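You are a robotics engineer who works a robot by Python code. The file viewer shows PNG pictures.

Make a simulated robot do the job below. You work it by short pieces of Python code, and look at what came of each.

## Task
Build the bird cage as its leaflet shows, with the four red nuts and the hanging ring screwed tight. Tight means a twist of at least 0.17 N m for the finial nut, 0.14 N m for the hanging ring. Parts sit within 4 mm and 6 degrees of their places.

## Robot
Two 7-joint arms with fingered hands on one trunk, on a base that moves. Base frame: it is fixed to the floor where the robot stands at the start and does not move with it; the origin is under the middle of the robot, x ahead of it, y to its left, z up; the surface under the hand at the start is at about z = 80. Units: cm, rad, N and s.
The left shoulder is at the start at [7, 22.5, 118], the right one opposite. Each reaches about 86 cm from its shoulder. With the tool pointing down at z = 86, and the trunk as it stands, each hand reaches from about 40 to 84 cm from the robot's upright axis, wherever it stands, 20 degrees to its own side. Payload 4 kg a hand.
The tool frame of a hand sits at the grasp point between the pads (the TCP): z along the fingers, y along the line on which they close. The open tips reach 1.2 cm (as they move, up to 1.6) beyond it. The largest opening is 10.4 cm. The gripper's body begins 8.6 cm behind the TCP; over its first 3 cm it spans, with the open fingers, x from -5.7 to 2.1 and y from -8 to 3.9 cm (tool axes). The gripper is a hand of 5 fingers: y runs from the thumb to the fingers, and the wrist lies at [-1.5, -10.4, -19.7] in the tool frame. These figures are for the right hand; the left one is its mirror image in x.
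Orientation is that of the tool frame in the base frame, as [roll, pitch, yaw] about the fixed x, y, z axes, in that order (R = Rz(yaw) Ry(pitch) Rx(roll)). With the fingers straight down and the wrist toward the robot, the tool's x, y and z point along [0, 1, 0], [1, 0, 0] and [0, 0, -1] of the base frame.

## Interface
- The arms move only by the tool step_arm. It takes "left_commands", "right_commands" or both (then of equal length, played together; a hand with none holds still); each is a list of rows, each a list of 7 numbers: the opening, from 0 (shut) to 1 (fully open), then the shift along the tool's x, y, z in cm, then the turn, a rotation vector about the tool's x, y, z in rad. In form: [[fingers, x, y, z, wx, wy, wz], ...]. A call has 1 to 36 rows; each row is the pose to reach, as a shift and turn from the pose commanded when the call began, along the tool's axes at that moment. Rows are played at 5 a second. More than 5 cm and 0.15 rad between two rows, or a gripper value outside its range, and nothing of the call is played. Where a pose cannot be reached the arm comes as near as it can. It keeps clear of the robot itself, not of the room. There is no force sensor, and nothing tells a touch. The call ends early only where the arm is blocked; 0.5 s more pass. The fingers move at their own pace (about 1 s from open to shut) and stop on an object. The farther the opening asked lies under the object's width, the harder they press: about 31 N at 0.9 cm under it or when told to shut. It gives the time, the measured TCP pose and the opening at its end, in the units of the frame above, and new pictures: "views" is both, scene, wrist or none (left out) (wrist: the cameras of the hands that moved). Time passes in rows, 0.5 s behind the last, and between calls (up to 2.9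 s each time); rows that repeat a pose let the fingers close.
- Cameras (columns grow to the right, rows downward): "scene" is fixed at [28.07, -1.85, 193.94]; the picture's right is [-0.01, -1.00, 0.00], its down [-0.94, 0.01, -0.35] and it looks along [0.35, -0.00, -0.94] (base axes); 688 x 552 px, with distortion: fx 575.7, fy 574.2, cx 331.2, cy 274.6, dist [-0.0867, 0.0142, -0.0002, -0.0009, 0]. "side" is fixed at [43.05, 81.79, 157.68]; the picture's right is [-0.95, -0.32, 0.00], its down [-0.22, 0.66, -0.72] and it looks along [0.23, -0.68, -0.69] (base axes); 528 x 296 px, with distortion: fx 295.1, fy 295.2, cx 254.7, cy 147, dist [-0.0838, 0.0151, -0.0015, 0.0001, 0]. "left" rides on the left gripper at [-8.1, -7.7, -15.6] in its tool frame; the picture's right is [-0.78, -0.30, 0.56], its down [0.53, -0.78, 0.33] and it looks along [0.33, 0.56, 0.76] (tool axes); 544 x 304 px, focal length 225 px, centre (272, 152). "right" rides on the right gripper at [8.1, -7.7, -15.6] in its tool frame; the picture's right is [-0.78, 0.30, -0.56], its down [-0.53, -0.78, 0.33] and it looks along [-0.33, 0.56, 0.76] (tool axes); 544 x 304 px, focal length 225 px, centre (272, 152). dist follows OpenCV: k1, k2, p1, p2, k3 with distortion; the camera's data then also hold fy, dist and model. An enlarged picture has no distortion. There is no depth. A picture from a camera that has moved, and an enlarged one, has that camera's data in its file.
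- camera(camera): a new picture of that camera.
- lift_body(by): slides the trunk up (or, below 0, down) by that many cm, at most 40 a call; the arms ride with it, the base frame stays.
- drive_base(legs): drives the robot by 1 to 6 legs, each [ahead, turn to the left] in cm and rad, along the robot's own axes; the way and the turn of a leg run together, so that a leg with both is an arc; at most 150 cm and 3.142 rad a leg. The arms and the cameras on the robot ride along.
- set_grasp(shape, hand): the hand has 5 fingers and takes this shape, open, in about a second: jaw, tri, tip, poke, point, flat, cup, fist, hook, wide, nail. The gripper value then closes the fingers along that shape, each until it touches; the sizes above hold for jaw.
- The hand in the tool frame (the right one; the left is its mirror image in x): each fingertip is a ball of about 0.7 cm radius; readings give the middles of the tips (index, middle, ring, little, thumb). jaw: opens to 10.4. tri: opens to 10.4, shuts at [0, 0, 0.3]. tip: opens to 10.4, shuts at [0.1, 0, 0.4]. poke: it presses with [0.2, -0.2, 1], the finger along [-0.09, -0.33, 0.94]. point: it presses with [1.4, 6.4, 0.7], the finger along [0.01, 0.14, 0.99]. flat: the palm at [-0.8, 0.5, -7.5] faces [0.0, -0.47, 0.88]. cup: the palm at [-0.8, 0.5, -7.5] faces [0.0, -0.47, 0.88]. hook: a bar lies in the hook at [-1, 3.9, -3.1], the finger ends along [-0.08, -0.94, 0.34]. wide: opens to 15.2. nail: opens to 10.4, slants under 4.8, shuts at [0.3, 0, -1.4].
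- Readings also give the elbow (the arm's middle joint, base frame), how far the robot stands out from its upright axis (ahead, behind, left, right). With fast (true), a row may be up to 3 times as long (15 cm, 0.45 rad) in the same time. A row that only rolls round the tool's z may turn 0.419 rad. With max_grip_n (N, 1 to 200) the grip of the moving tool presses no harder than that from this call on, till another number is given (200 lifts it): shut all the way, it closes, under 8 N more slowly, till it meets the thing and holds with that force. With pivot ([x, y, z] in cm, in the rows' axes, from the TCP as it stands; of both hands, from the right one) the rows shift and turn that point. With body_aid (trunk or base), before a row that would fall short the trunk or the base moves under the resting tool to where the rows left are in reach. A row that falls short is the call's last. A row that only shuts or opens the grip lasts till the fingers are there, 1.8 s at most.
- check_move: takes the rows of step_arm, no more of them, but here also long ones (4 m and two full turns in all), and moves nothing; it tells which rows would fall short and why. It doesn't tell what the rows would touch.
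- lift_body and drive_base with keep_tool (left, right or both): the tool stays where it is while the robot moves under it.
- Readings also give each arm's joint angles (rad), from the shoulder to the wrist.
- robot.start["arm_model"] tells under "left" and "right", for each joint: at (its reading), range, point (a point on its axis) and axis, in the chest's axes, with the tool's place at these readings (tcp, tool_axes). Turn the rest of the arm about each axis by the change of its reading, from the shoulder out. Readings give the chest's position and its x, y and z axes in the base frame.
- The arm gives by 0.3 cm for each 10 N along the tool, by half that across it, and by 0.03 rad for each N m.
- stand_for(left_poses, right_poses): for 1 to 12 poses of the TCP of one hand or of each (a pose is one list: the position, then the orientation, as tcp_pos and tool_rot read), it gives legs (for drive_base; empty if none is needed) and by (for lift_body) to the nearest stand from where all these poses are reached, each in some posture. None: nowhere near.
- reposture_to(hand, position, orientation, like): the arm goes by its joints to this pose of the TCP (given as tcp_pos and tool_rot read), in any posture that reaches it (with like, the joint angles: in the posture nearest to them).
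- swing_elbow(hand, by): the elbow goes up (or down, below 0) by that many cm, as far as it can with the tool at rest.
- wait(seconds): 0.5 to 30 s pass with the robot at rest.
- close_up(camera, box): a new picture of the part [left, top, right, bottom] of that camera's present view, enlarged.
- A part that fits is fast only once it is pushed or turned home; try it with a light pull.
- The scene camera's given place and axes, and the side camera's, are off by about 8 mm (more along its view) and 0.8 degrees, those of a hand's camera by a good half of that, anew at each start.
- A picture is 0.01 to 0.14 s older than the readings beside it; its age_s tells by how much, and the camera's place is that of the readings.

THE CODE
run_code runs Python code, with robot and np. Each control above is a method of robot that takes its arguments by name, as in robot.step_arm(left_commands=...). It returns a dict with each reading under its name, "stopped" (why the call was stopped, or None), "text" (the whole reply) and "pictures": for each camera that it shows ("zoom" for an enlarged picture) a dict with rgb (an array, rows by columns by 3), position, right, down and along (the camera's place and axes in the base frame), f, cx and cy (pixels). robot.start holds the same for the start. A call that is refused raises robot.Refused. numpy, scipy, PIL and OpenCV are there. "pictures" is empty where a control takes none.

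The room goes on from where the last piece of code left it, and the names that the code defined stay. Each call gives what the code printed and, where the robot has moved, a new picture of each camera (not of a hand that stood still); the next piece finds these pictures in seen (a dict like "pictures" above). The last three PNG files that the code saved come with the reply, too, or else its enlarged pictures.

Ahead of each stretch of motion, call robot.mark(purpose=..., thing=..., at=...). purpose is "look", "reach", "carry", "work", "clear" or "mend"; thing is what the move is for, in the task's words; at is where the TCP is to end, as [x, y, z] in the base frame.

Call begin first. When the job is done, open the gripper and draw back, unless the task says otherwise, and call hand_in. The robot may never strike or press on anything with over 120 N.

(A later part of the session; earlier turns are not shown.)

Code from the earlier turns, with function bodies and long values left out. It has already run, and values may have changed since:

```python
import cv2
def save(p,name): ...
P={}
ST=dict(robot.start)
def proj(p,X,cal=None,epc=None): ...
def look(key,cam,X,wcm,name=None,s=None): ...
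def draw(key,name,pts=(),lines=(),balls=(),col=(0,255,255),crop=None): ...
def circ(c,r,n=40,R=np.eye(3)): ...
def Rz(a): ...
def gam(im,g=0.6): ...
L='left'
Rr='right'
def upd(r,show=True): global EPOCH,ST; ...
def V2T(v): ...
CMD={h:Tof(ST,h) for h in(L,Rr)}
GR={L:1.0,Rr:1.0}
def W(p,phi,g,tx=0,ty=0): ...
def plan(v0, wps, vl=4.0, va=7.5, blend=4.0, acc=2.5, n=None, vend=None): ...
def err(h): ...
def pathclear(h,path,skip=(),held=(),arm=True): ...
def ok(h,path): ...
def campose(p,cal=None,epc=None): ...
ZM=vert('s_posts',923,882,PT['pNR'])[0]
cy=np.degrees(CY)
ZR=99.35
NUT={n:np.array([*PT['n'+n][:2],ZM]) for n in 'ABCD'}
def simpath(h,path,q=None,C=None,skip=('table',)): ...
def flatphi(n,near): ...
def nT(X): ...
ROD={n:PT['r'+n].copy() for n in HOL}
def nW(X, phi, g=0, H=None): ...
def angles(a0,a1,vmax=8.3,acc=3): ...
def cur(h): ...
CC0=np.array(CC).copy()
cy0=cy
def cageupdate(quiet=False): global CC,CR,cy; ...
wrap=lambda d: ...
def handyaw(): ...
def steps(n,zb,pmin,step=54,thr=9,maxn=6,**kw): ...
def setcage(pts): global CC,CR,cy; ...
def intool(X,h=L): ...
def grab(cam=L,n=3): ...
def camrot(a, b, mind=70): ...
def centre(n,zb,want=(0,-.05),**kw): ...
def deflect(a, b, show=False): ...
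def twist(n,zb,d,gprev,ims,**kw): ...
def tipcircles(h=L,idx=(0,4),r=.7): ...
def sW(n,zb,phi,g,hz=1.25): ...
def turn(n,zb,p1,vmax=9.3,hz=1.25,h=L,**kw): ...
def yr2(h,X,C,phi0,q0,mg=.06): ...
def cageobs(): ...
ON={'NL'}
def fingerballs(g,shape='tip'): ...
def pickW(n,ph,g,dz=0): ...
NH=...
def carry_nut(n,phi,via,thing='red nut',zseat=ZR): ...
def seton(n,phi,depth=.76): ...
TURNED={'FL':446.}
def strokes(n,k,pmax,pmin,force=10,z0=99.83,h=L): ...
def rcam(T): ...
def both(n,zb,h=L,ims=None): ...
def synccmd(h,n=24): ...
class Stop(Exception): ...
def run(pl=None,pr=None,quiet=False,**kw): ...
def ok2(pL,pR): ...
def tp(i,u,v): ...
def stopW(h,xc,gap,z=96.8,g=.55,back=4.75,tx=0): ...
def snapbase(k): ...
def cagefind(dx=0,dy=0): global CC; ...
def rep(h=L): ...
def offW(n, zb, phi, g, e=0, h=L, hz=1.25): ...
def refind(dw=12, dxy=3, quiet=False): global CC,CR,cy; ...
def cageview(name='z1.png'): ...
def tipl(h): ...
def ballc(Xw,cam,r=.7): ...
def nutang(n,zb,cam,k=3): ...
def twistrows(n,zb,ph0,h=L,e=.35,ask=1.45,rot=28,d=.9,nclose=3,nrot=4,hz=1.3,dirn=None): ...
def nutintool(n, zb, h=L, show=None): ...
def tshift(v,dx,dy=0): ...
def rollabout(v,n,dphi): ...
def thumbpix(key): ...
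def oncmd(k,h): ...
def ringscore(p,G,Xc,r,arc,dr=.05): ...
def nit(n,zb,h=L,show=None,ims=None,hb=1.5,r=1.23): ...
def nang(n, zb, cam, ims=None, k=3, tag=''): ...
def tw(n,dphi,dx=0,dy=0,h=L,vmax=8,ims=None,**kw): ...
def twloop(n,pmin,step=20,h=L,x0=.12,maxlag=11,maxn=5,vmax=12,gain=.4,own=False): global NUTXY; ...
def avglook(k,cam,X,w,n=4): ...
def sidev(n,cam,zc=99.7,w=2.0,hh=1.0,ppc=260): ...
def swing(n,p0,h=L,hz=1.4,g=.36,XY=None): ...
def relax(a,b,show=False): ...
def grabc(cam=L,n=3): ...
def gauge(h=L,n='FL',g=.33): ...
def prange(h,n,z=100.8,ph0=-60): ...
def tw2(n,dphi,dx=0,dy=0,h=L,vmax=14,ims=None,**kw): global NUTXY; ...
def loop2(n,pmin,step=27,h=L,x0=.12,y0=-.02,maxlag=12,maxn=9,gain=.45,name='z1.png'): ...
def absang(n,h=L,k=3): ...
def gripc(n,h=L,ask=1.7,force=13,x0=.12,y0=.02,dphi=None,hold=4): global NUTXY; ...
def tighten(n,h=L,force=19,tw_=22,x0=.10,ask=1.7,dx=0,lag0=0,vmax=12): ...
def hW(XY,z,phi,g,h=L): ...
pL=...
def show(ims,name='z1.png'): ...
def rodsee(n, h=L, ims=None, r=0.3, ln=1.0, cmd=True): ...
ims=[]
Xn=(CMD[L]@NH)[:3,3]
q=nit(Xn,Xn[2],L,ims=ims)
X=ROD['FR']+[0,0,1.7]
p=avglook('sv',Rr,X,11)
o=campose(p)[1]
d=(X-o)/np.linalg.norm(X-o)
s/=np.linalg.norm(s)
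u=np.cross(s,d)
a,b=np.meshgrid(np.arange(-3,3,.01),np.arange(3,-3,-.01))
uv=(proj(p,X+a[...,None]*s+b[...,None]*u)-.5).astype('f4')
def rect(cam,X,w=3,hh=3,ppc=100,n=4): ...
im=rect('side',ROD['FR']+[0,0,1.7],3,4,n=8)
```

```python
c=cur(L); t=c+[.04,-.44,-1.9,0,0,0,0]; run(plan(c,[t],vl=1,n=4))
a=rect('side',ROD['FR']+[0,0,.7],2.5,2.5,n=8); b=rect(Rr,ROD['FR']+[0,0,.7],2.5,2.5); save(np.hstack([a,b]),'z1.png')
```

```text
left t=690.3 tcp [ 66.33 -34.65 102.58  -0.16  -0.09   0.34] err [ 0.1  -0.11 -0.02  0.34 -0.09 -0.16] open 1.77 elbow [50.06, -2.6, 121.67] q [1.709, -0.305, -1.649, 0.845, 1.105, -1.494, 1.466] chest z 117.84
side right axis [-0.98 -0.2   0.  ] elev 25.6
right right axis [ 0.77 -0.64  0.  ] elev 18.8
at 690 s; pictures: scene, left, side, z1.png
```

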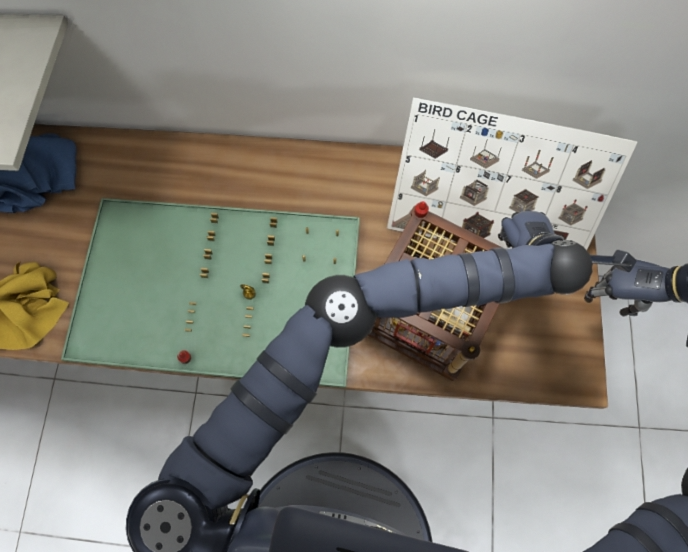

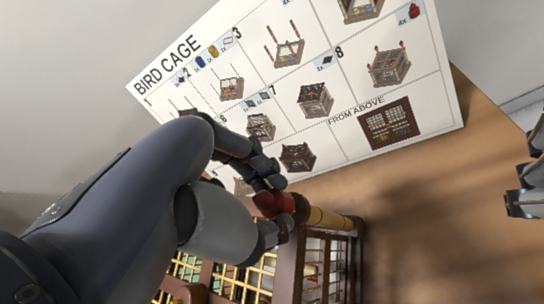

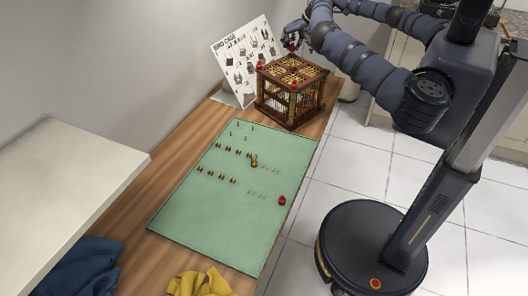

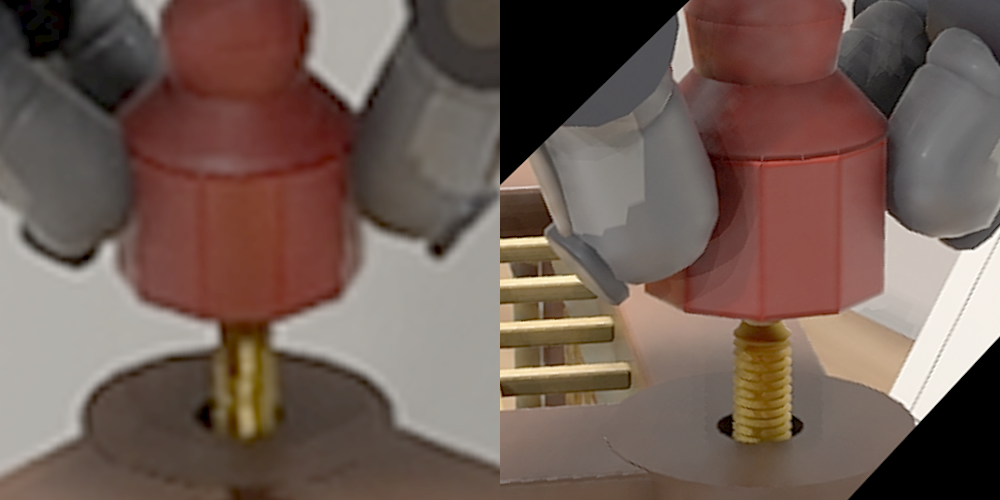

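```python
c=cur(L); pL=np.array([c+[-.06,-.04,-dz,0,0,0,0] for dz in(.15,.35,.57,.8,1.0,1.12)]); run(pL); print(ST['left_fingertips'])
a=rect('side',ROD['FR']+[0,0,.2],2.5,2.5,n=8); b=rect(Rr,ROD['FR']+[0,0,.2],2.5,2.5); save(np.hstack([a,b]),'z1.png'); Xn=(CMD[L]@NH)[:3,3]; print(nit(Xn,Xn[2],L))
```

```text
left t=692.0 tcp [ 66.25 -34.5  101.27  -0.16  -0.09   0.34] err [ 0.08  0.08 -0.21  0.34 -0.09 -0.16] open 1.74 elbow [49.95, -2.33, 121.45] q [1.689, -0.3, -1.658, 0.859, 1.091, -1.487, 1.484] chest z 117.84
[[-0.81, 1.38, 0.41], [0.95, 1.46, 0.48], [2.55, -0.39, -6.56], [3.7, -0.44, -7.02], [-0.07, -1.81, 0.29]]
side right axis [-0.98 -0.2   0.  ] elev 25.8
right right axis [ 0.77 -0.63  0.  ] elev 19.3
(array([ 0.23, -0.05]), array([ 0.19, -0.1 ]), -15.6, 0.06)
at 692 s; pictures: scene, left, side, z1.png
```

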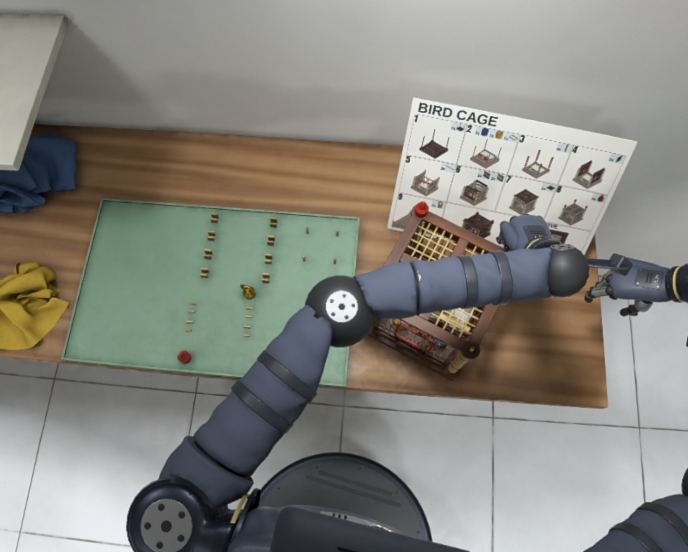

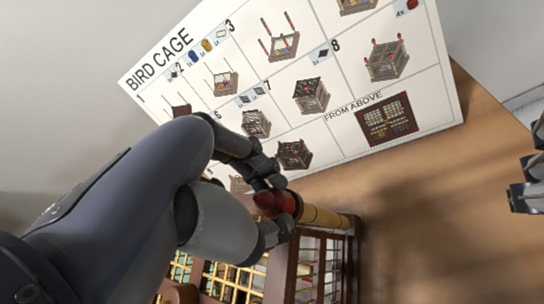

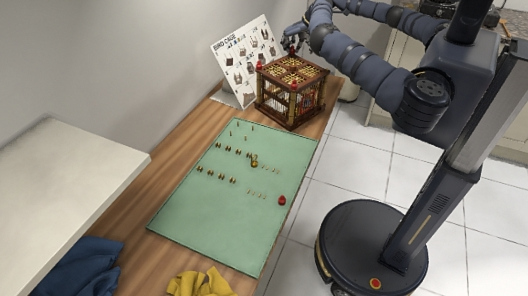

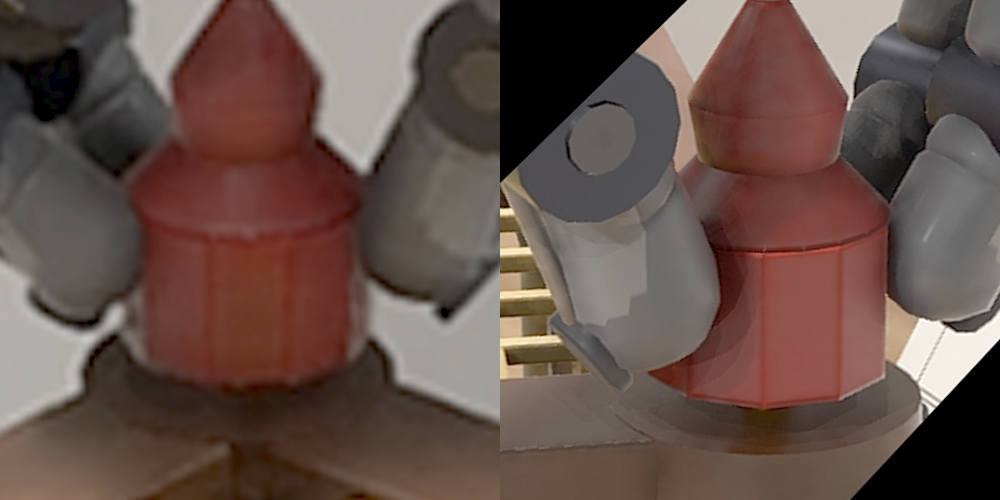

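```python
ON.add('FR'); robot.mark(purpose='work',thing='red finial nut (far right)',at=[float(x) for x in cur(L)[:3].round(1)])
def rollp(c,a,piv):
    X=(V2T(c)@[*piv,0,1])[:2]; w=c.copy(); w[:2]=X+Rz(np.radians(a))[:2,:2]@(c[:2]-X); w[3]+=a; return w
c=cur(L); A=angles(0,-52,8.3); pL=np.array([rollp(c,a,(.06,-.17))+[0,0,-.03*min(1,(i+1)/2),0,0,0,0] for i,a in enumerate(A)])
if ok(L,pL): run(pL)
cageupdate(); print(ST['left_fingertips']); zb=99.62; print(nit('FR',zb,L))
a=rect('side',ROD['FR']+[0,0,.2],2.5,2.5,n=8); b=rect(Rr,ROD['FR']+[0,0,.2],2.5,2.5); save(np.hstack([a,b]),'z1.png')
```

```text
left t=694.2 tcp [ 65.91 -34.57 101.48 -51.9    0.03   0.4 ] err [-0.15  0.12  0.03  0.27 -0.29  0.1 ] open 1.61 elbow [54.91, 4.92, 119.16] q [1.609, -0.038, -1.522, 1.101, 1.222, -1.086, 0.613] chest z 117.84
cage step [-0.01  0.    0.05] total [2.05 1.79] -18.49 score 8.3
[[-0.86, 1.26, 0.41], [0.92, 1.36, 0.42], [2.55, -0.39, -6.56], [3.7, -0.44, -7.02], [-0.11, -1.87, 0.34]]
(array([0.47, 0.11]), array([0.52, 0.06]), 12.2, 0.06)
side right axis [-0.98 -0.2   0.  ] elev 25.8
right right axis [ 0.77 -0.64  0.  ] elev 19.6
at 694 s; pictures: scene, left, side, z1.png
```

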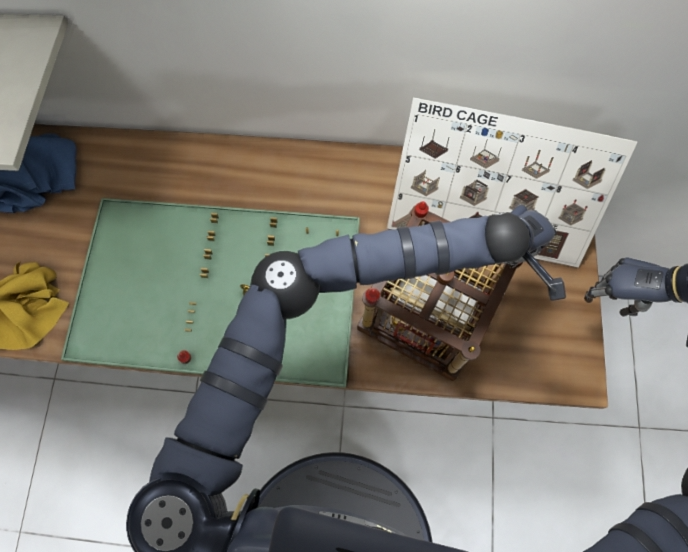

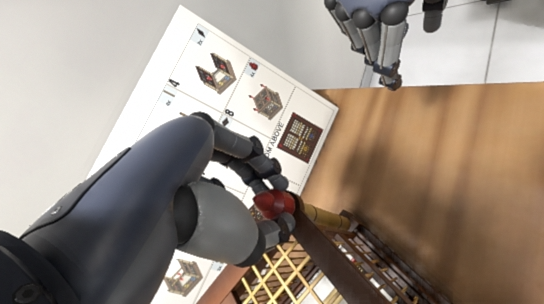

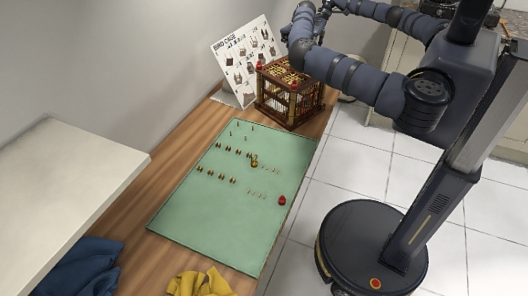

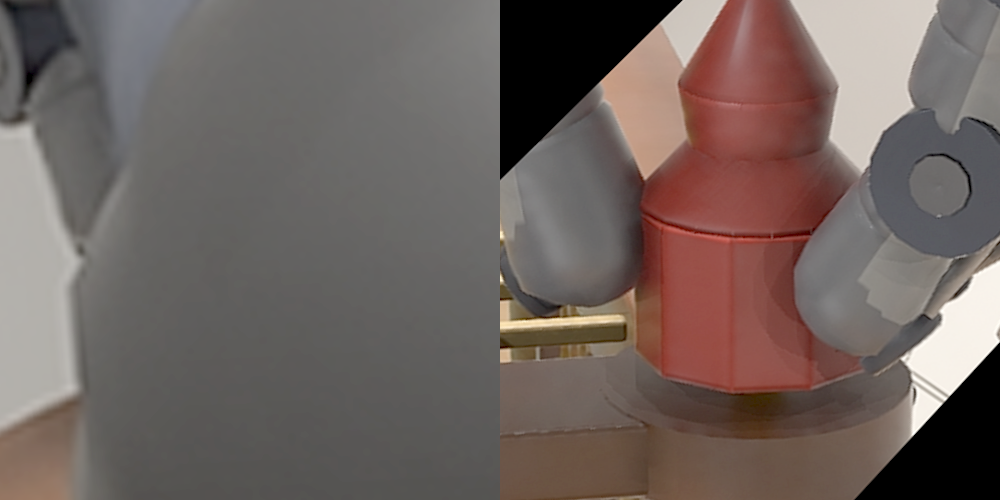

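```python
c=cur(L); A=angles(0,-52,8.3); pL=np.array([rollp(c,a,(.06,-.17))+np.array([-.08,.04,-.06,0,0,0,0])*(a/-52) for i,a in enumerate(A)]); o=pL[-1].copy(); o[6]=.36
if ok(L,pL):
    run(pL); print(ST['left_fingertips']); b0=rect(Rr,ROD['FR']+[0,0,.2],2.5,2.5); run([o]); cageupdate()
b=rect(Rr,ROD['FR']+[0,0,.2],2.5,2.5); save(np.hstack([b0,b]),'z1.png'); print(nit('FR',100.0,L))
```

```text
left t=696.3 tcp [  65.89  -34.39  101.29 -103.64    0.09    0.29] err [ 0.07  0.24 -0.1   0.02 -0.3   0.36] open 1.69 elbow [52.98, 1.32, 118.63] q [1.573, -0.164, -1.41, 0.597, 1.892, -1.197, -0.82] chest z 118.08
[[-0.78, 1.25, 0.4], [0.9, 1.46, 0.39], [2.55, -0.39, -6.56], [3.7, -0.44, -7.02], [-0.12, -1.94, 0.27]]
right right axis [ 0.77 -0.64  0.  ] elev 19.6
left t=697.8 tcp [  65.74  -34.59  101.22 -103.81   -0.03    0.06] err [-0.08  0.04 -0.17 -0.05 -0.05  0.19] open 3.91 elbow [52.47, 1.28, 118.27] q [1.573, -0.169, -1.408, 0.59, 1.894, -1.199, -0.822] chest z 118.11
cage step [ 0.   -0.   -0.02] total [2.05 1.78] -18.51 score 16.2
right right axis [ 0.77 -0.63  0.  ] elev 19.7
(array([ 0.31, -0.41]), array([ 0.26, -0.46]), -1.5, 0.29)
at 698 s; pictures: scene, left, side, z1.png
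```

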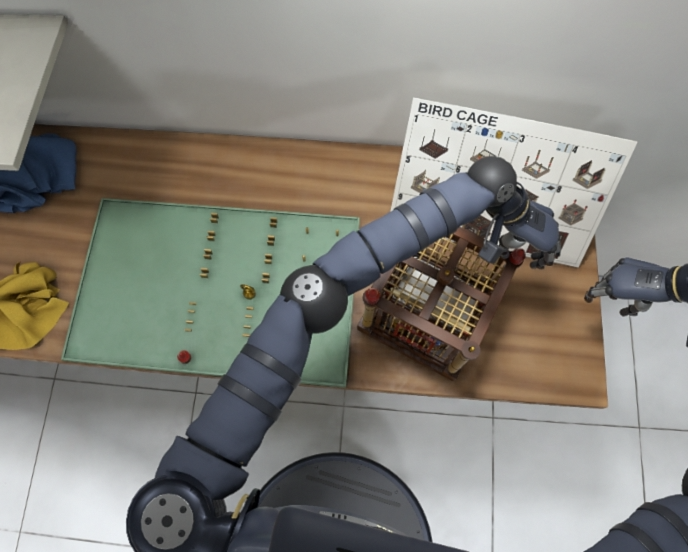

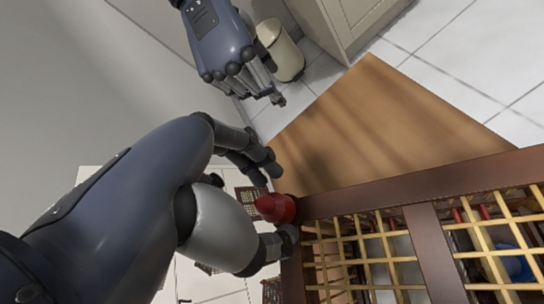

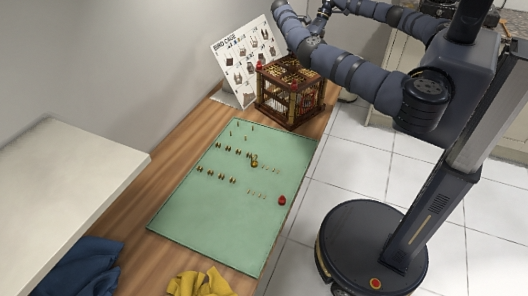

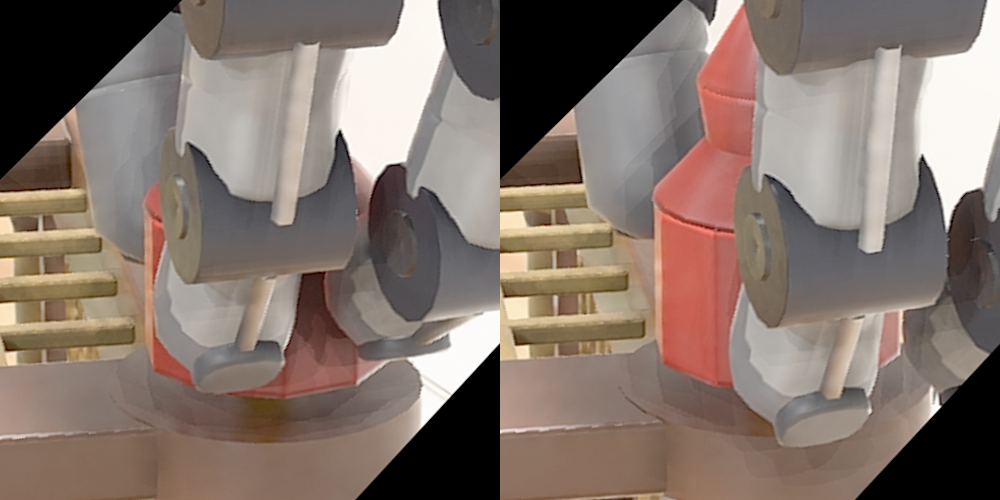

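```python
cageobs(); print('right FR',prange(Rr,'FR',101.1,40),'right NR',prange(Rr,'NR',101.1,40),'right C',prange(Rr,'C',104,40))
c=cur(L); ph=flatphi('C',-65); t=hW(NUT['C'],ZM+1.38+4,ph,.36); print(ph)
pL=plan(c,[c+[0,0,5.5,0,0,0,.04],W([66,-12,107.5],-95,.4),W([61,6,103],-88,.4),W([54,26,94],ph,.38),t],blend=[2.5,7,7,5],vl=3.6,va=7.5)
pathclear(L,pL[3:],skip=[]); print(simpath(L,pL),ok(L,pL))
cr=cur(Rr); cr[6]=1
for p0 in(100,108):
    tr=hW(ROD['FR'],99.7+1.42,p0,.40,Rr); pR=plan(cr,[W([62,-46,106.5],80,.6),tr+[0,0,5.2,0,0,0,0],tr+[0,0,2.2,0,0,0,0]],vl=2.6,blend=[5,2.5]); pathclear(Rr,pR[:-2]); print(simpath(Rr,pR),ok(Rr,pR))
```

```text
right FR [118, -140] right NR [226, -134] right C [154, -146]
-74.10135558856477
rows 21 hand (1.4, 'nutC', 32, 20) arm (15.7, 'cnutNL', 4, 0) held (99,)
(array([ 1.092,  1.866, -1.627,  2.061,  2.158, -0.688, -1.249]), (np.float64(0.21), 2, 1), np.float64(0.0), np.float64(0.22)) True
rows 11 hand (1.6, 'cnutFR', 32, 10) arm (18.1, 'cnutFR', 2, 10) held (99,)
(array([ 1.584,  0.339, -1.365,  0.682,  2.067, -1.77 , -1.598]), (np.float64(0.21), 6, 10), np.float64(0.0), np.float64(0.07)) True
rows 11 hand (1.6, 'cnutFR', 32, 10) arm (17.6, 'cnutFR', 2, 10) held (99,)
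(array([ 1.623,  0.256, -1.468,  0.533,  2.129, -1.856, -1.785]), (np.float64(0.12), 6, 10), np.float64(0.0), np.float64(0.09)) True
at 698 s; pictures: scene, side
```

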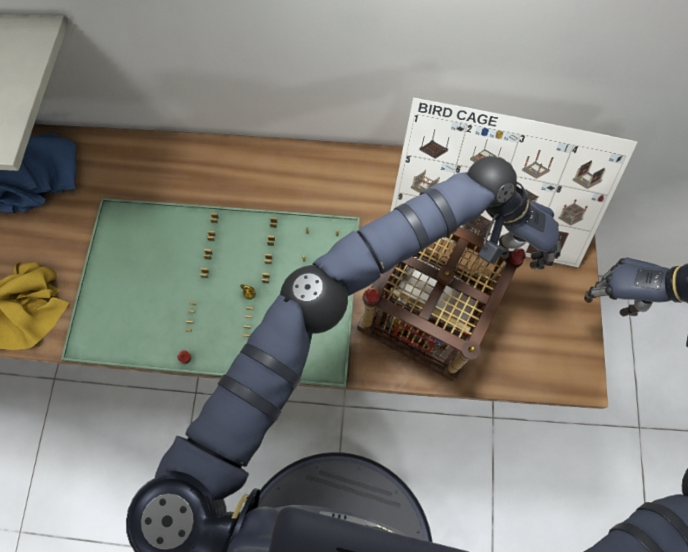

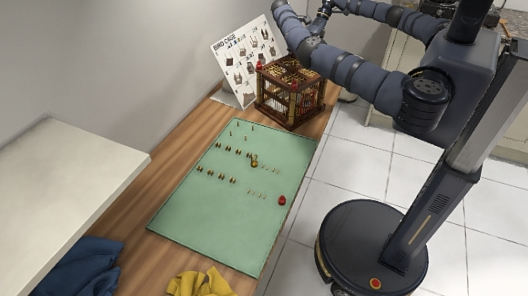

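```python
tr=hW(ROD['FR'],99.7+1.42,100,.40,Rr); pR=plan(cr,[W([62,-46,106.5],80,.6),tr+[0,0,5.2,0,0,0,0],tr+[0,0,2.2,0,0,0,0]],vl=2.6,blend=[5,2.5])
st=np.array([hW(ROD['FR'],99.37+1.42,a,.4,Rr) for a in np.arange(100,-131,-10)]); pathclear(Rr,np.vstack([pR,st]),skip=['roof','cnutFR'])
robot.mark(purpose='reach',thing='far-right finial nut (right hand) and last nut on the mat (left hand)',at=[float(x) for x in tr[:3].round(1)])
upd(robot.set_grasp(shape='tri',hand='right')); GR[Rr]=1
pR2=np.vstack([[cr]*7,pR])
if ok2(pL,pR2): run(pL,pR2,max_grip_n=10)
cageupdate(); zb=99.7; ims=[]; print(nit('FR',zb,Rr,ims=ims),ST['right_fingertips']); print(nit(NUT['C'],ZM,L,ims=ims)); show(ims)
```

```text
rows 37 hand (7.9, 'knob', 59, 30) arm (13.9, 'knob', 0, 31) held (99,)
left t=704.2 tcp [ 52.78  28.65  86.29 -74.19   0.15   0.29] err [-0.03  0.3   0.03  0.22 -0.23 -0.08] open 3.79 elbow [25.8, 50.89, 118.93] q [1.365, 1.89, -1.826, 2.066, 2.058, -0.768, -1.182] chest z 118.0
right t=704.2 tcp [ 66.08 -34.12 103.4   99.95  -0.15   0.  ] err [ 0.03  0.11  0.08  0.15  0.03 -0.05] open 4.11 elbow [38.44, -43.23, 118.3] q [1.564, 0.335, -1.299, 0.684, 2.014, -1.787, -1.585] chest z 118.0
cage step [ 0.01 -0.    0.  ] total [2.06 1.78] -18.51 score 24.0
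(array([-0.19, -0.19]), array([-0.19, -0.19]), 12.5, 0.43) [[0.84, 2.81, 0.42], [-0.94, 2.77, 0.45], [-2.53, -0.65, -5.59], [-3.6, -0.86, -6.29], [0.04, -2.96, 0.28]]
(array([0.01, 0.29]), array([-0.02,  0.25]), 1.4, 0.3)
at 704 s; pictures: scene, right, left, side, z1.png
```

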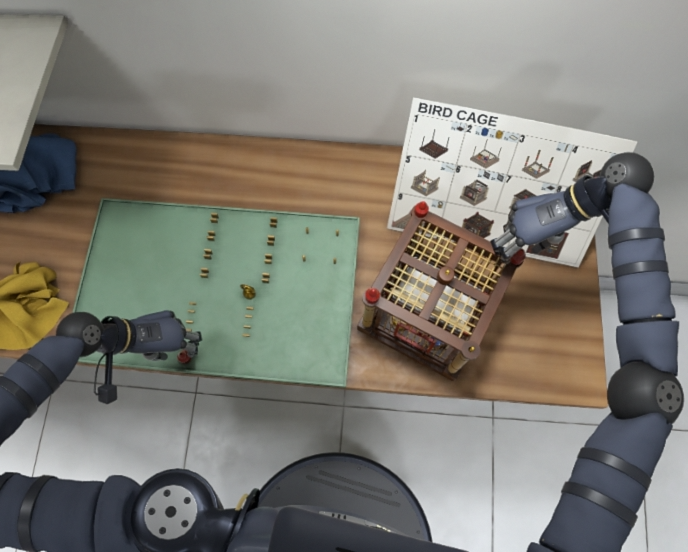

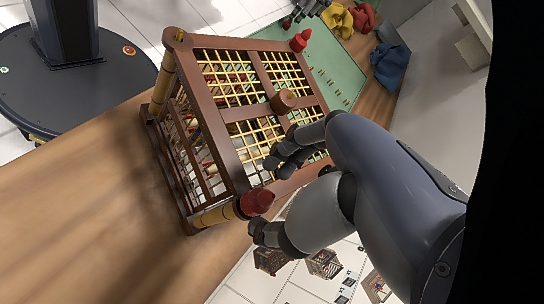

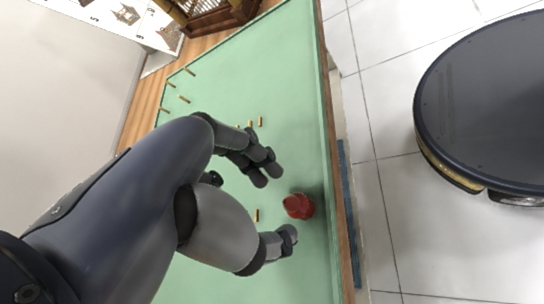

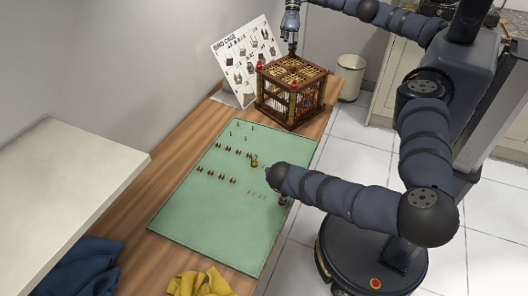

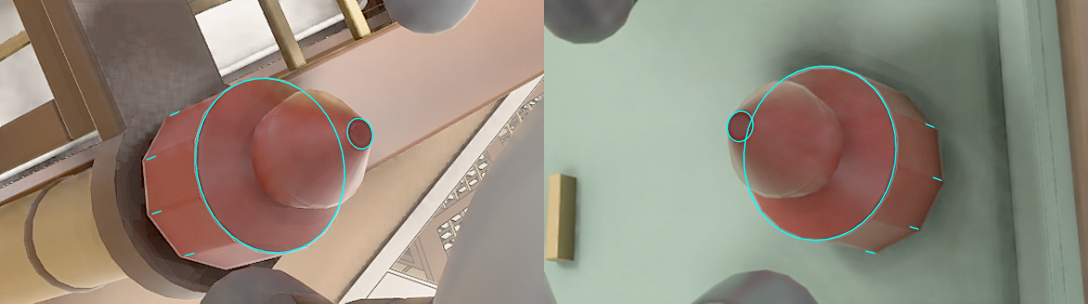

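```python
q=nit(NUT['C'],ZM,L); c=cur(L); t=tshift(c,q[0][0]-.13,q[0][1]-.08); t[2]=ZM+1.38; t[6]=.34
pL=plan(c,[t+[0,0,2.5,0,0,0,0],t],vl=1.6,blend=1)
cr=cur(Rr); tr=tshift(cr,-.1,-.17); tr[2]=zb+1.42; tr[6]=.36; pR=plan(cr,[tr],n=len(pL))
run(pL,pR); XC=(CMD[L]@[0,-.05,0,1])[:2]; ims=[]; print(nit('FR',zb,Rr,ims=ims)); print(nit(XC,ZM,L,ims=ims)); show(ims)
```

```text
left t=705.7 tcp [ 52.8   28.27  82.33 -74.19   0.15   0.29] err [ 0.05  0.15  0.07  0.22 -0.23 -0.08] open 3.66 elbow [27.84, 50.55, 118.74] q [1.333, 1.82, -1.925, 2.019, 2.08, -0.648, -1.255] chest z 118.0
right t=705.7 tcp [ 66.18 -34.29 101.04  99.95  -0.15   0.  ] err [ 0.    0.09 -0.08  0.15  0.03 -0.05] open 3.82 elbow [38.37, -42.98, 117.14] q [1.531, 0.332, -1.297, 0.675, 1.997, -1.766, -1.613] chest z 118.0
(array([-0.04, -0.01]), array([-0.04, -0.02]), 12.7, 0.49)
(array([ 0.14, -0.  ]), array([ 0.09, -0.06]), 0.3, 0.35)
at 706 s; pictures: scene, right, left, side, z1.png
```

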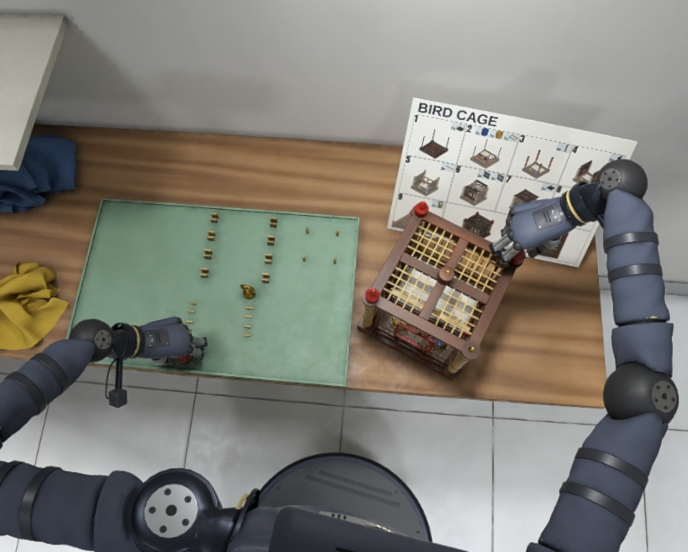

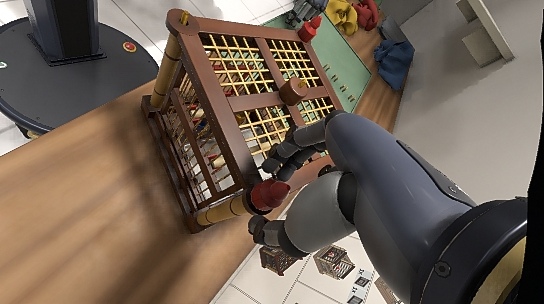

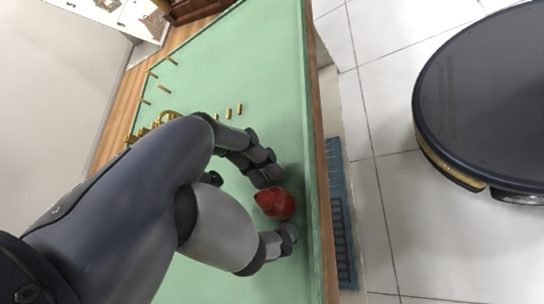

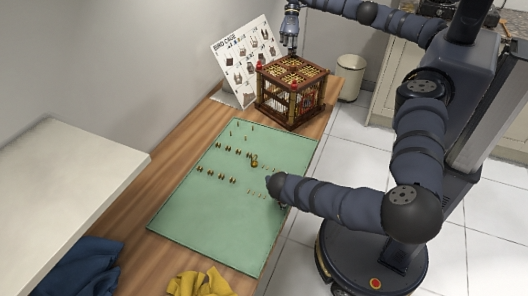

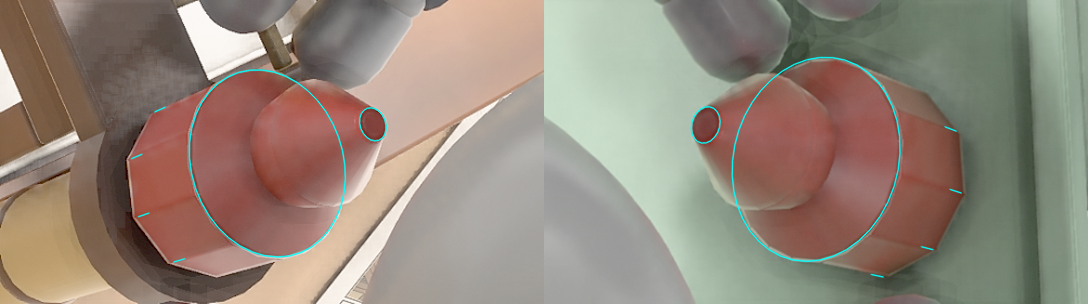

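```python
w=cur(L); w[6]=1.0/10.4; wr=cur(Rr); wr[6]=1.0/10.4; gf=grabc(Rr); run([w,w],[wr,wr],max_grip_n=10); print(ST['left_fingertips'],ST['right_fingertips']); gl=grabc(Rr); print(relax(gf,gl))
ims=[]; print(nit('FR',zb,Rr,ims=ims)); print(nit(XC,ZM,L,ims=ims)); show(ims); cageupdate()
```

```text
left t=707.2 tcp [ 52.8   28.31  82.31 -74.19   0.15   0.29] err [ 0.05  0.19  0.05  0.22 -0.23 -0.08] open 2.03 elbow [27.84, 50.55, 118.74] q [1.333, 1.82, -1.925, 2.019, 2.08, -0.648, -1.257] chest z 118.0
right t=707.2 tcp [ 66.27 -34.38 101.14  99.95  -0.21   0.  ] err [ 0.09  0.    0.02  0.2   0.04 -0.05] open 1.53 elbow [38.37, -42.98, 117.14] q [1.531, 0.333, -1.297, 0.675, 1.997, -1.766, -1.611] chest z 118.0
[[-0.74, 1.53, 0.28], [0.91, 1.63, 0.28], [2.44, -0.71, -6.22], [3.62, -0.65, -6.89], [-0.05, -1.57, 0.17]] [[0.96, 1.38, 0.5], [-0.82, 1.41, 0.4], [-2.35, -0.72, -6.17], [-3.6, -0.68, -6.66], [0.05, -1.8, 0.31]]
(array([ 0.03 ,  0.005, -0.002]), array([-0.006,  0.065,  0.04 ]), 1.1)
(array([-0.03, -0.12]), array([-0.01, -0.11]), 17.0, 0.22)
(array([0.15, 0.12]), array([0.11, 0.08]), 10.1, 0.16)
cage step [-0.  0.  0.] total [2.06 1.78] -18.5 score 24.1
at 707 s; pictures: scene, right, left, side, z1.png
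```

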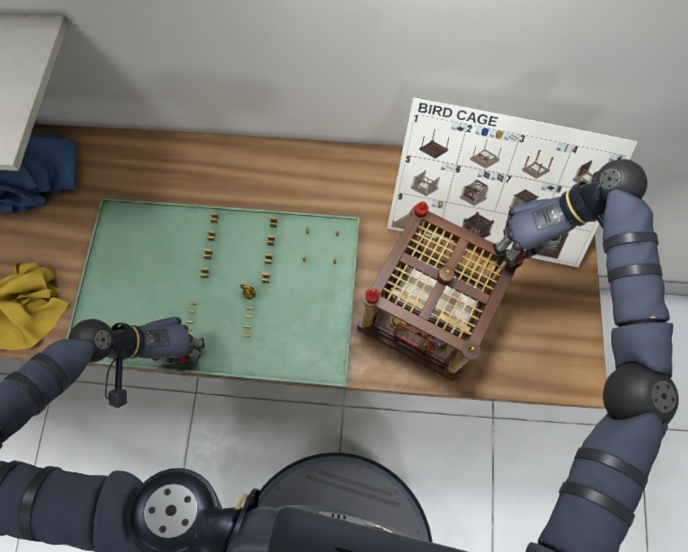

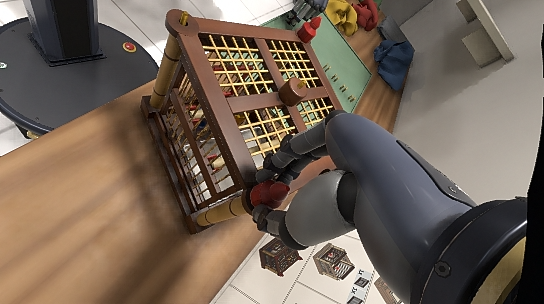

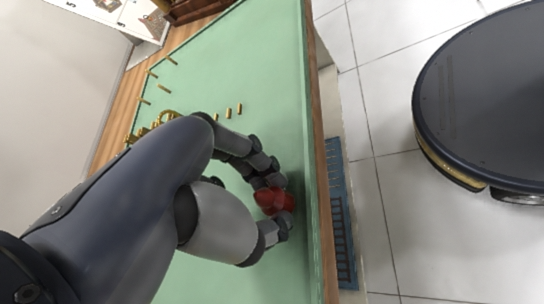

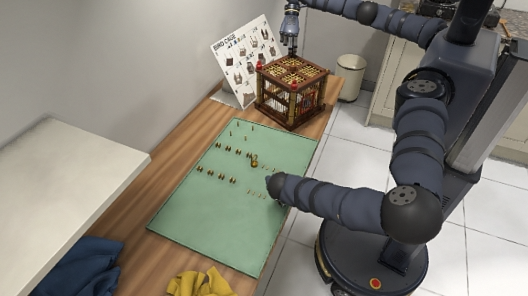

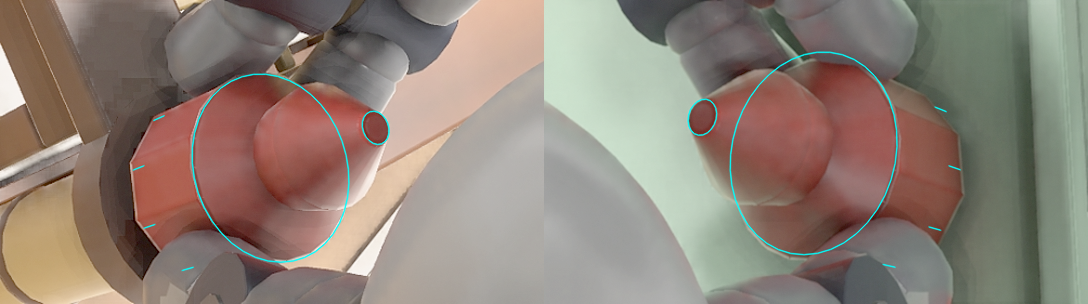

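```python
robot.mark(purpose='work',thing='red finial nut (far right)',at=[float(x) for x in cur(Rr)[:3].round(1)])
PIV={Rr:(.05,-.09),L:(.02,-.08)}
def seg(n,dphi,h=Rr,d=(0,0),vmax=12,ims=None,**kw):
    c=cur(h); A=angles(0,dphi,vmax,2); p=np.array([rollp(c,a,PIV[h])+np.r_[d,0,0,0,0,0]*(a/dphi) for a in A])
    if not ok(h,p): raise Stop('out of reach')
    run(**{'pl' if h==L else 'pr':p},quiet=True,**kw); cageupdate(True); x=nit(n,zb,h,ims=ims); f=ST[h+'_fingertips']
    print('phi %.0f'%cur(h)[3],'lag',x[2],x[3],'xy',x[0],x[1],'open',ST[h+'_opening'],'tips',f[0],f[1],f[4],'err',err(h).round(2),'cage',(CC-CC0)[:2].round(2),round(cy-cy0,2)); return x
ims=[]; x=seg('FR',-72,d=(0,.04),ims=ims)
if abs(x[0][0]+.03)<.2 and np.abs(err(Rr)[:2]).max()<.3: x=seg('FR',-72,ims=ims)
show(ims)
```

```text
phi 28 lag 16.2 0.24 xy [-0.04 -0.08] [ 0.01 -0.11] open 1.52 tips [1.01, 1.38, 0.48] [-0.88, 1.32, 0.44] [-0.03, -1.69, 0.35] err [-0.03  0.13 -0.11  0.24  0.16 -0.03] cage [2.06 1.77] -18.51
phi -44 lag 11.6 0.29 xy [-0.02 -0.08] [-0.01 -0.13] open 1.53 tips [1.01, 1.38, 0.48] [-0.88, 1.32, 0.44] [0.11, -1.76, 0.31] err [-0.09  0.11 -0.09  0.06  0.23 -0.16] cage [2.06 1.72] -18.72
at 711 s; pictures: scene, right, side, z1.png
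```

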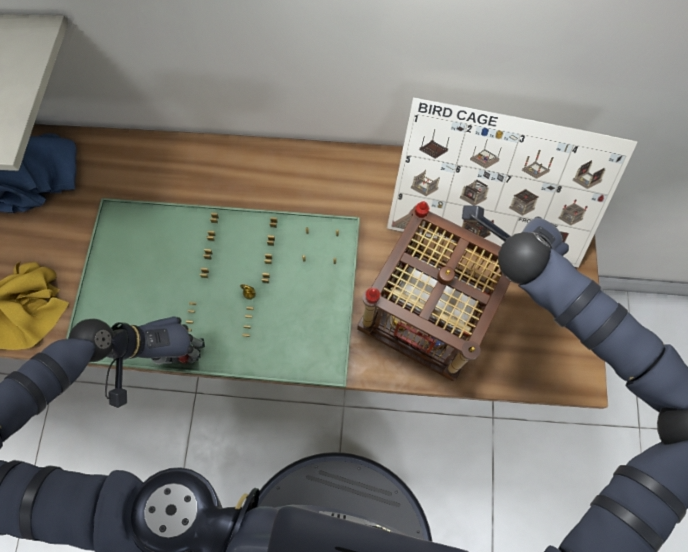

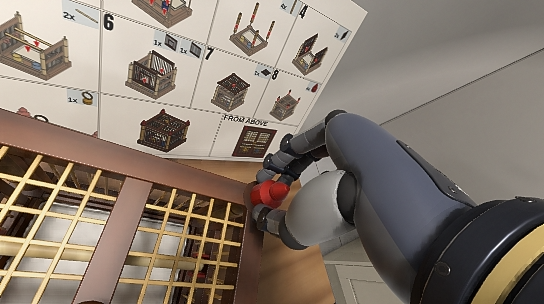

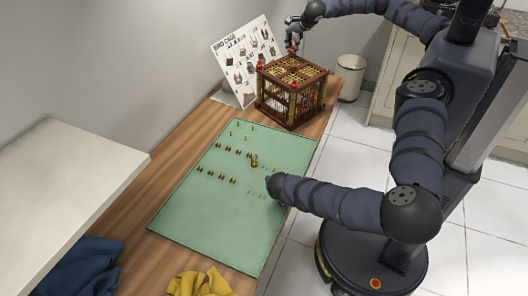

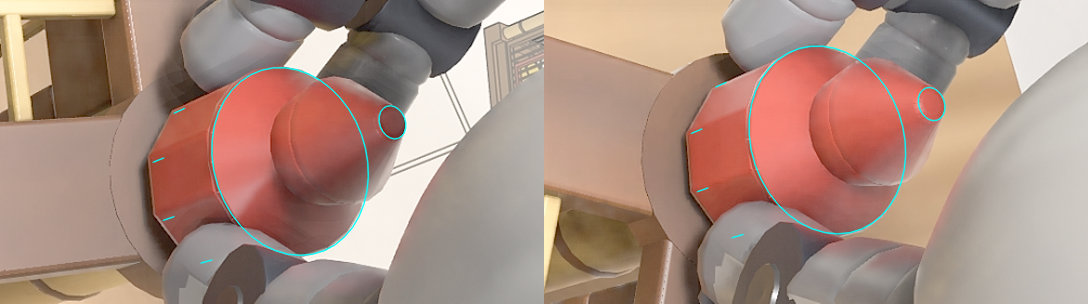

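```python
ims=[]; x=seg('FR',-80,d=(.04,.05),ims=ims); v=cur(Rr); v[6]=.33; run(pr=[v]); print(nit('FR',zb,Rr,ims=ims)); cageupdate(); show(ims); TURNED['FR']=104+224
save(np.hstack([rect('side',np.r_[ROD[n][:2],100.6],2.4,3,n=8) for n in('FR','FL','NL')]),'z2.png')
```

```text
phi -124 lag 17.6 0.16 xy [ 0.01 -0.11] [ 0.01 -0.12] open 1.53 tips [1.02, 1.29, 0.41] [-0.88, 1.32, 0.44] [0.11, -1.76, 0.31] err [-0.03 -0.1  -0.15  0.02  0.19 -0.61] cage [2.06 1.71] -18.74
right t=714.8 tcp [  65.97  -34.37  101.06 -124.21   -0.03   -0.17] err [-0.12  0.07 -0.06  0.07  0.16 -0.21] open 3.54 elbow [41.73, -35.57, 123.26] q [1.754, 0.086, -1.895, 0.852, 1.555, -2.012, 2.522] chest z 117.87
(array([ 0.06, -0.06]), array([ 0.06, -0.07]), 9.0, 0.34)
cage step [ 0.    0.01 -0.  ] total [2.06 1.72] -18.74 score 22.0
side right axis [-0.98 -0.2   0.  ] elev 25.9
side right axis [-0.95 -0.31  0.  ] elev 28.6
side right axis [-0.98 -0.18  0.  ] elev 32.0
at 715 s; pictures: scene, right, side, z1.png, z2.png
```

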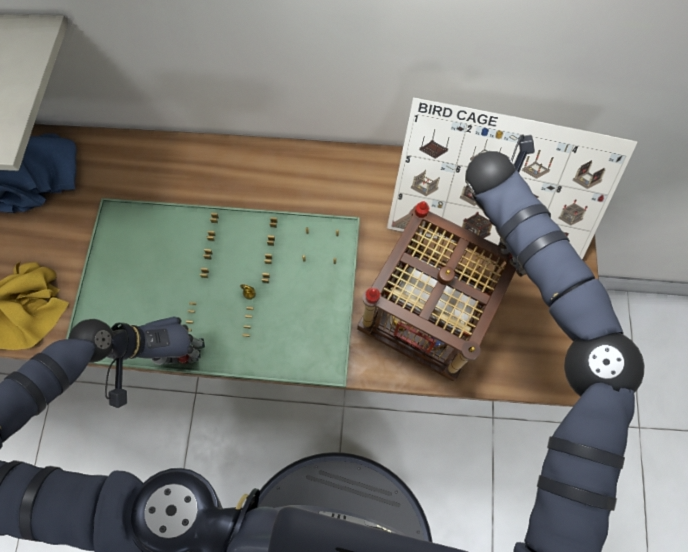

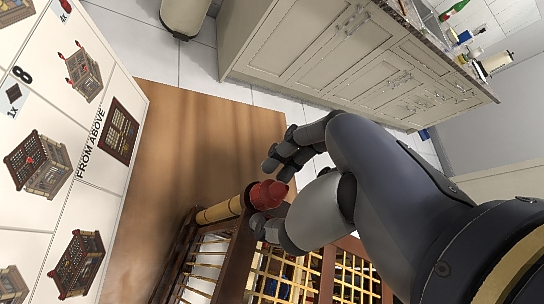

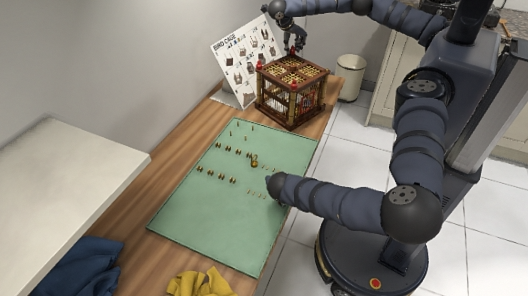

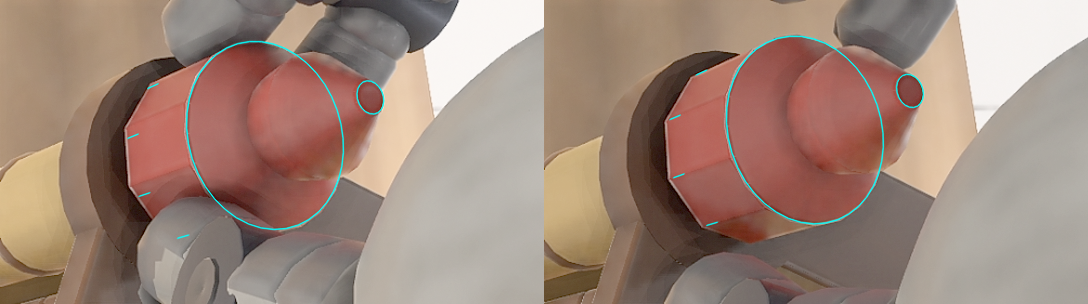

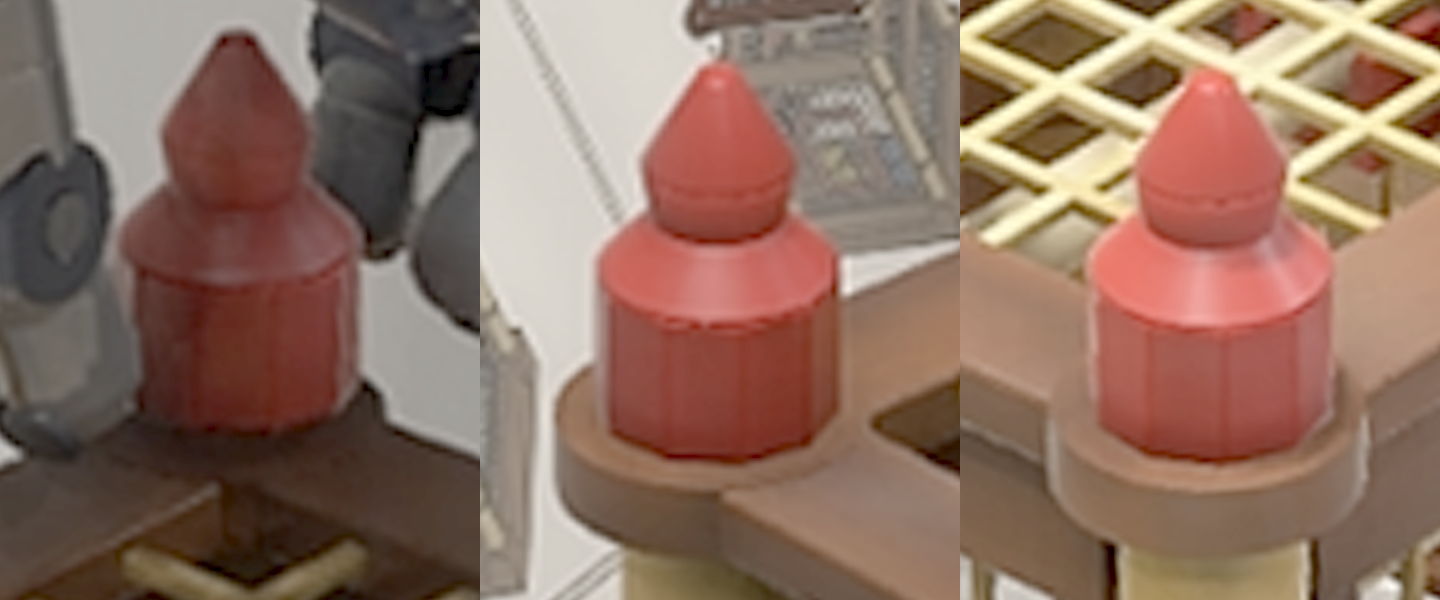

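```python
NEU={Rr:np.array([-.02,-.10]),L:np.array([.15,.06])}
def nuth(n,save_=None):
    # nut's height over its seat from the tip's top edge in the side camera
    X=np.r_[ROD[n][:2],103.07]; p=avglook('sh','side',X,8,6); o=campose(p)[1]; d=(X-o)/np.linalg.norm(X-o); s=np.cross(d,[0,0,1]); s/=np.linalg.norm(s); u=np.cross(s,d); el=np.arcsin(-d[2])
    a,b=np.meshgrid(np.arange(-.6,.6,.01),np.arange(1.2,-1.2,-.01)); uv=(proj(p,X+a[...,None]*s+b[...,None]*u)-.5).astype('f4'); im=cv2.remap(p['rgb'],uv[...,0],uv[...,1],cv2.INTER_CUBIC).astype('f4')
    red=(im[...,0]-im[...,1])/(im.sum(2)+20); j=int(np.round((np.clip(red[120:170]-.06,0,1).sum(0)*np.arange(120)).sum()/max(np.clip(red[120:170]-.06,0,1).sum(),1e-6))); pr=im[:,max(j-8,0):j+9].mean(1); g=np.linalg.norm(np.gradient(cv2.GaussianBlur(pr,(1,9),2.5),axis=0),axis=1); rd=red[:,max(j-8,0):j+9].mean(1)
    i0=np.argmax(rd>.5*np.percentile(rd[120:200],70)+.01); k=np.arange(max(i0-12,0),i0+8); i=(k*g[k]**3).sum()/(g[k]**3).sum()
    return round(float((1.2-i*.01-.2*np.sin(el)-.115)/np.cos(el)),3)
print([nuth(n) for n in('FL','NL','FR')])
def pivW(X,z,phi,g,h): return tshift(W([*X[:2],z],phi,g),-PIV[h][0],-PIV[h][1])
def seen_at(n,h):
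    q=nit(n,zb,h); return (CMD[h]@[*(q[0]-NEU[h]+PIV[h]),0,1])[:2],q
def fullstroke(n,h,p0,p1,X0,X1,force=10,hz=1.42,g=.33,vmax=12):
    # swing back open from the present angle to p0, close, roll to p1, open
    c=cur(h); kw=lambda p:{'pl' if h==L else 'pr':p}; Xa=lambda a:X0+(X1-X0)*(p0-a)/(p0-p1); z=zb+hz-.03
    A=np.array([pivW(Xa(c[3]),z,c[3],g,h)]+[pivW(Xa(a),z,a,g,h) for a in angles(c[3],p0,16,2.5)]+[pivW(X0,z,p0,1/10.4,h)])
    B=np.array([pivW(Xa(a),z,a,1/10.4,h) for a in angles(p0,p1,vmax,2)]+[pivW(X1,z,p1,g,h)])
    if not ok(h,A): raise Stop('reach')
    run(**kw(A),quiet=True,max_grip_n=force); q0=nit(n,zb,h); e0=err(h)[:3].round(2)
    if not ok(h,B): raise Stop('reach')
    run(**kw(B),quiet=True); cageupdate(True); X,q=seen_at(n,h); TURNED[n]=TURNED.get(n,0)+p0-p1
    print('grip',q0[0],q0[2],e0,'| end',q[0],q[2],'end off',(X-X1).round(2),'turned',TURNED[n],'height',nuth(n),'cage',(CC-CC0)[:2].round(2),round(cy-cy0,2)); return X
X1,q=seen_at('FR',Rr); X0=(V2T(wr)@[*PIV[Rr],0,1])[:2]+[-.04,-.02]; print(X0,X1,ROD['FR'])
zb=99.65
for i in range(2):
    c0=ROD['FR'][:2].copy(); X=fullstroke('FR',Rr,100,-124,X0,X1); X0=X0+ROD['FR'][:2]-c0; X1=(X+X1+ROD['FR'][:2]-c0)/2; zb-=.06
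    if np.linalg.norm(ROD['FR'][:2]-c0)>.2: break
nit('FR',zb,Rr,show='z1.png')
```

```text
[-0.041, 0.409, 0.302]
[ 66.106 -34.502] [ 66.23 -34.47] [ 66.004 -34.175 100.515]
grip [-0.06 -0.04] -3.8 [-0.04  0.09 -0.05] | end [-0.01 -0.15] 12.6 end off [0.04 0.04] turned 552 height 0.24 cage [2.06 1.71] -18.74
grip [-0.1   0.03] 0.8 [ 0.02 -0.09 -0.16] | end [-0.03 -0.12] 9.3 end off [0.   0.02] turned 776 height 0.183 cage [2.08 1.71] -18.66
at 736 s; pictures: scene, side, z1.png
```

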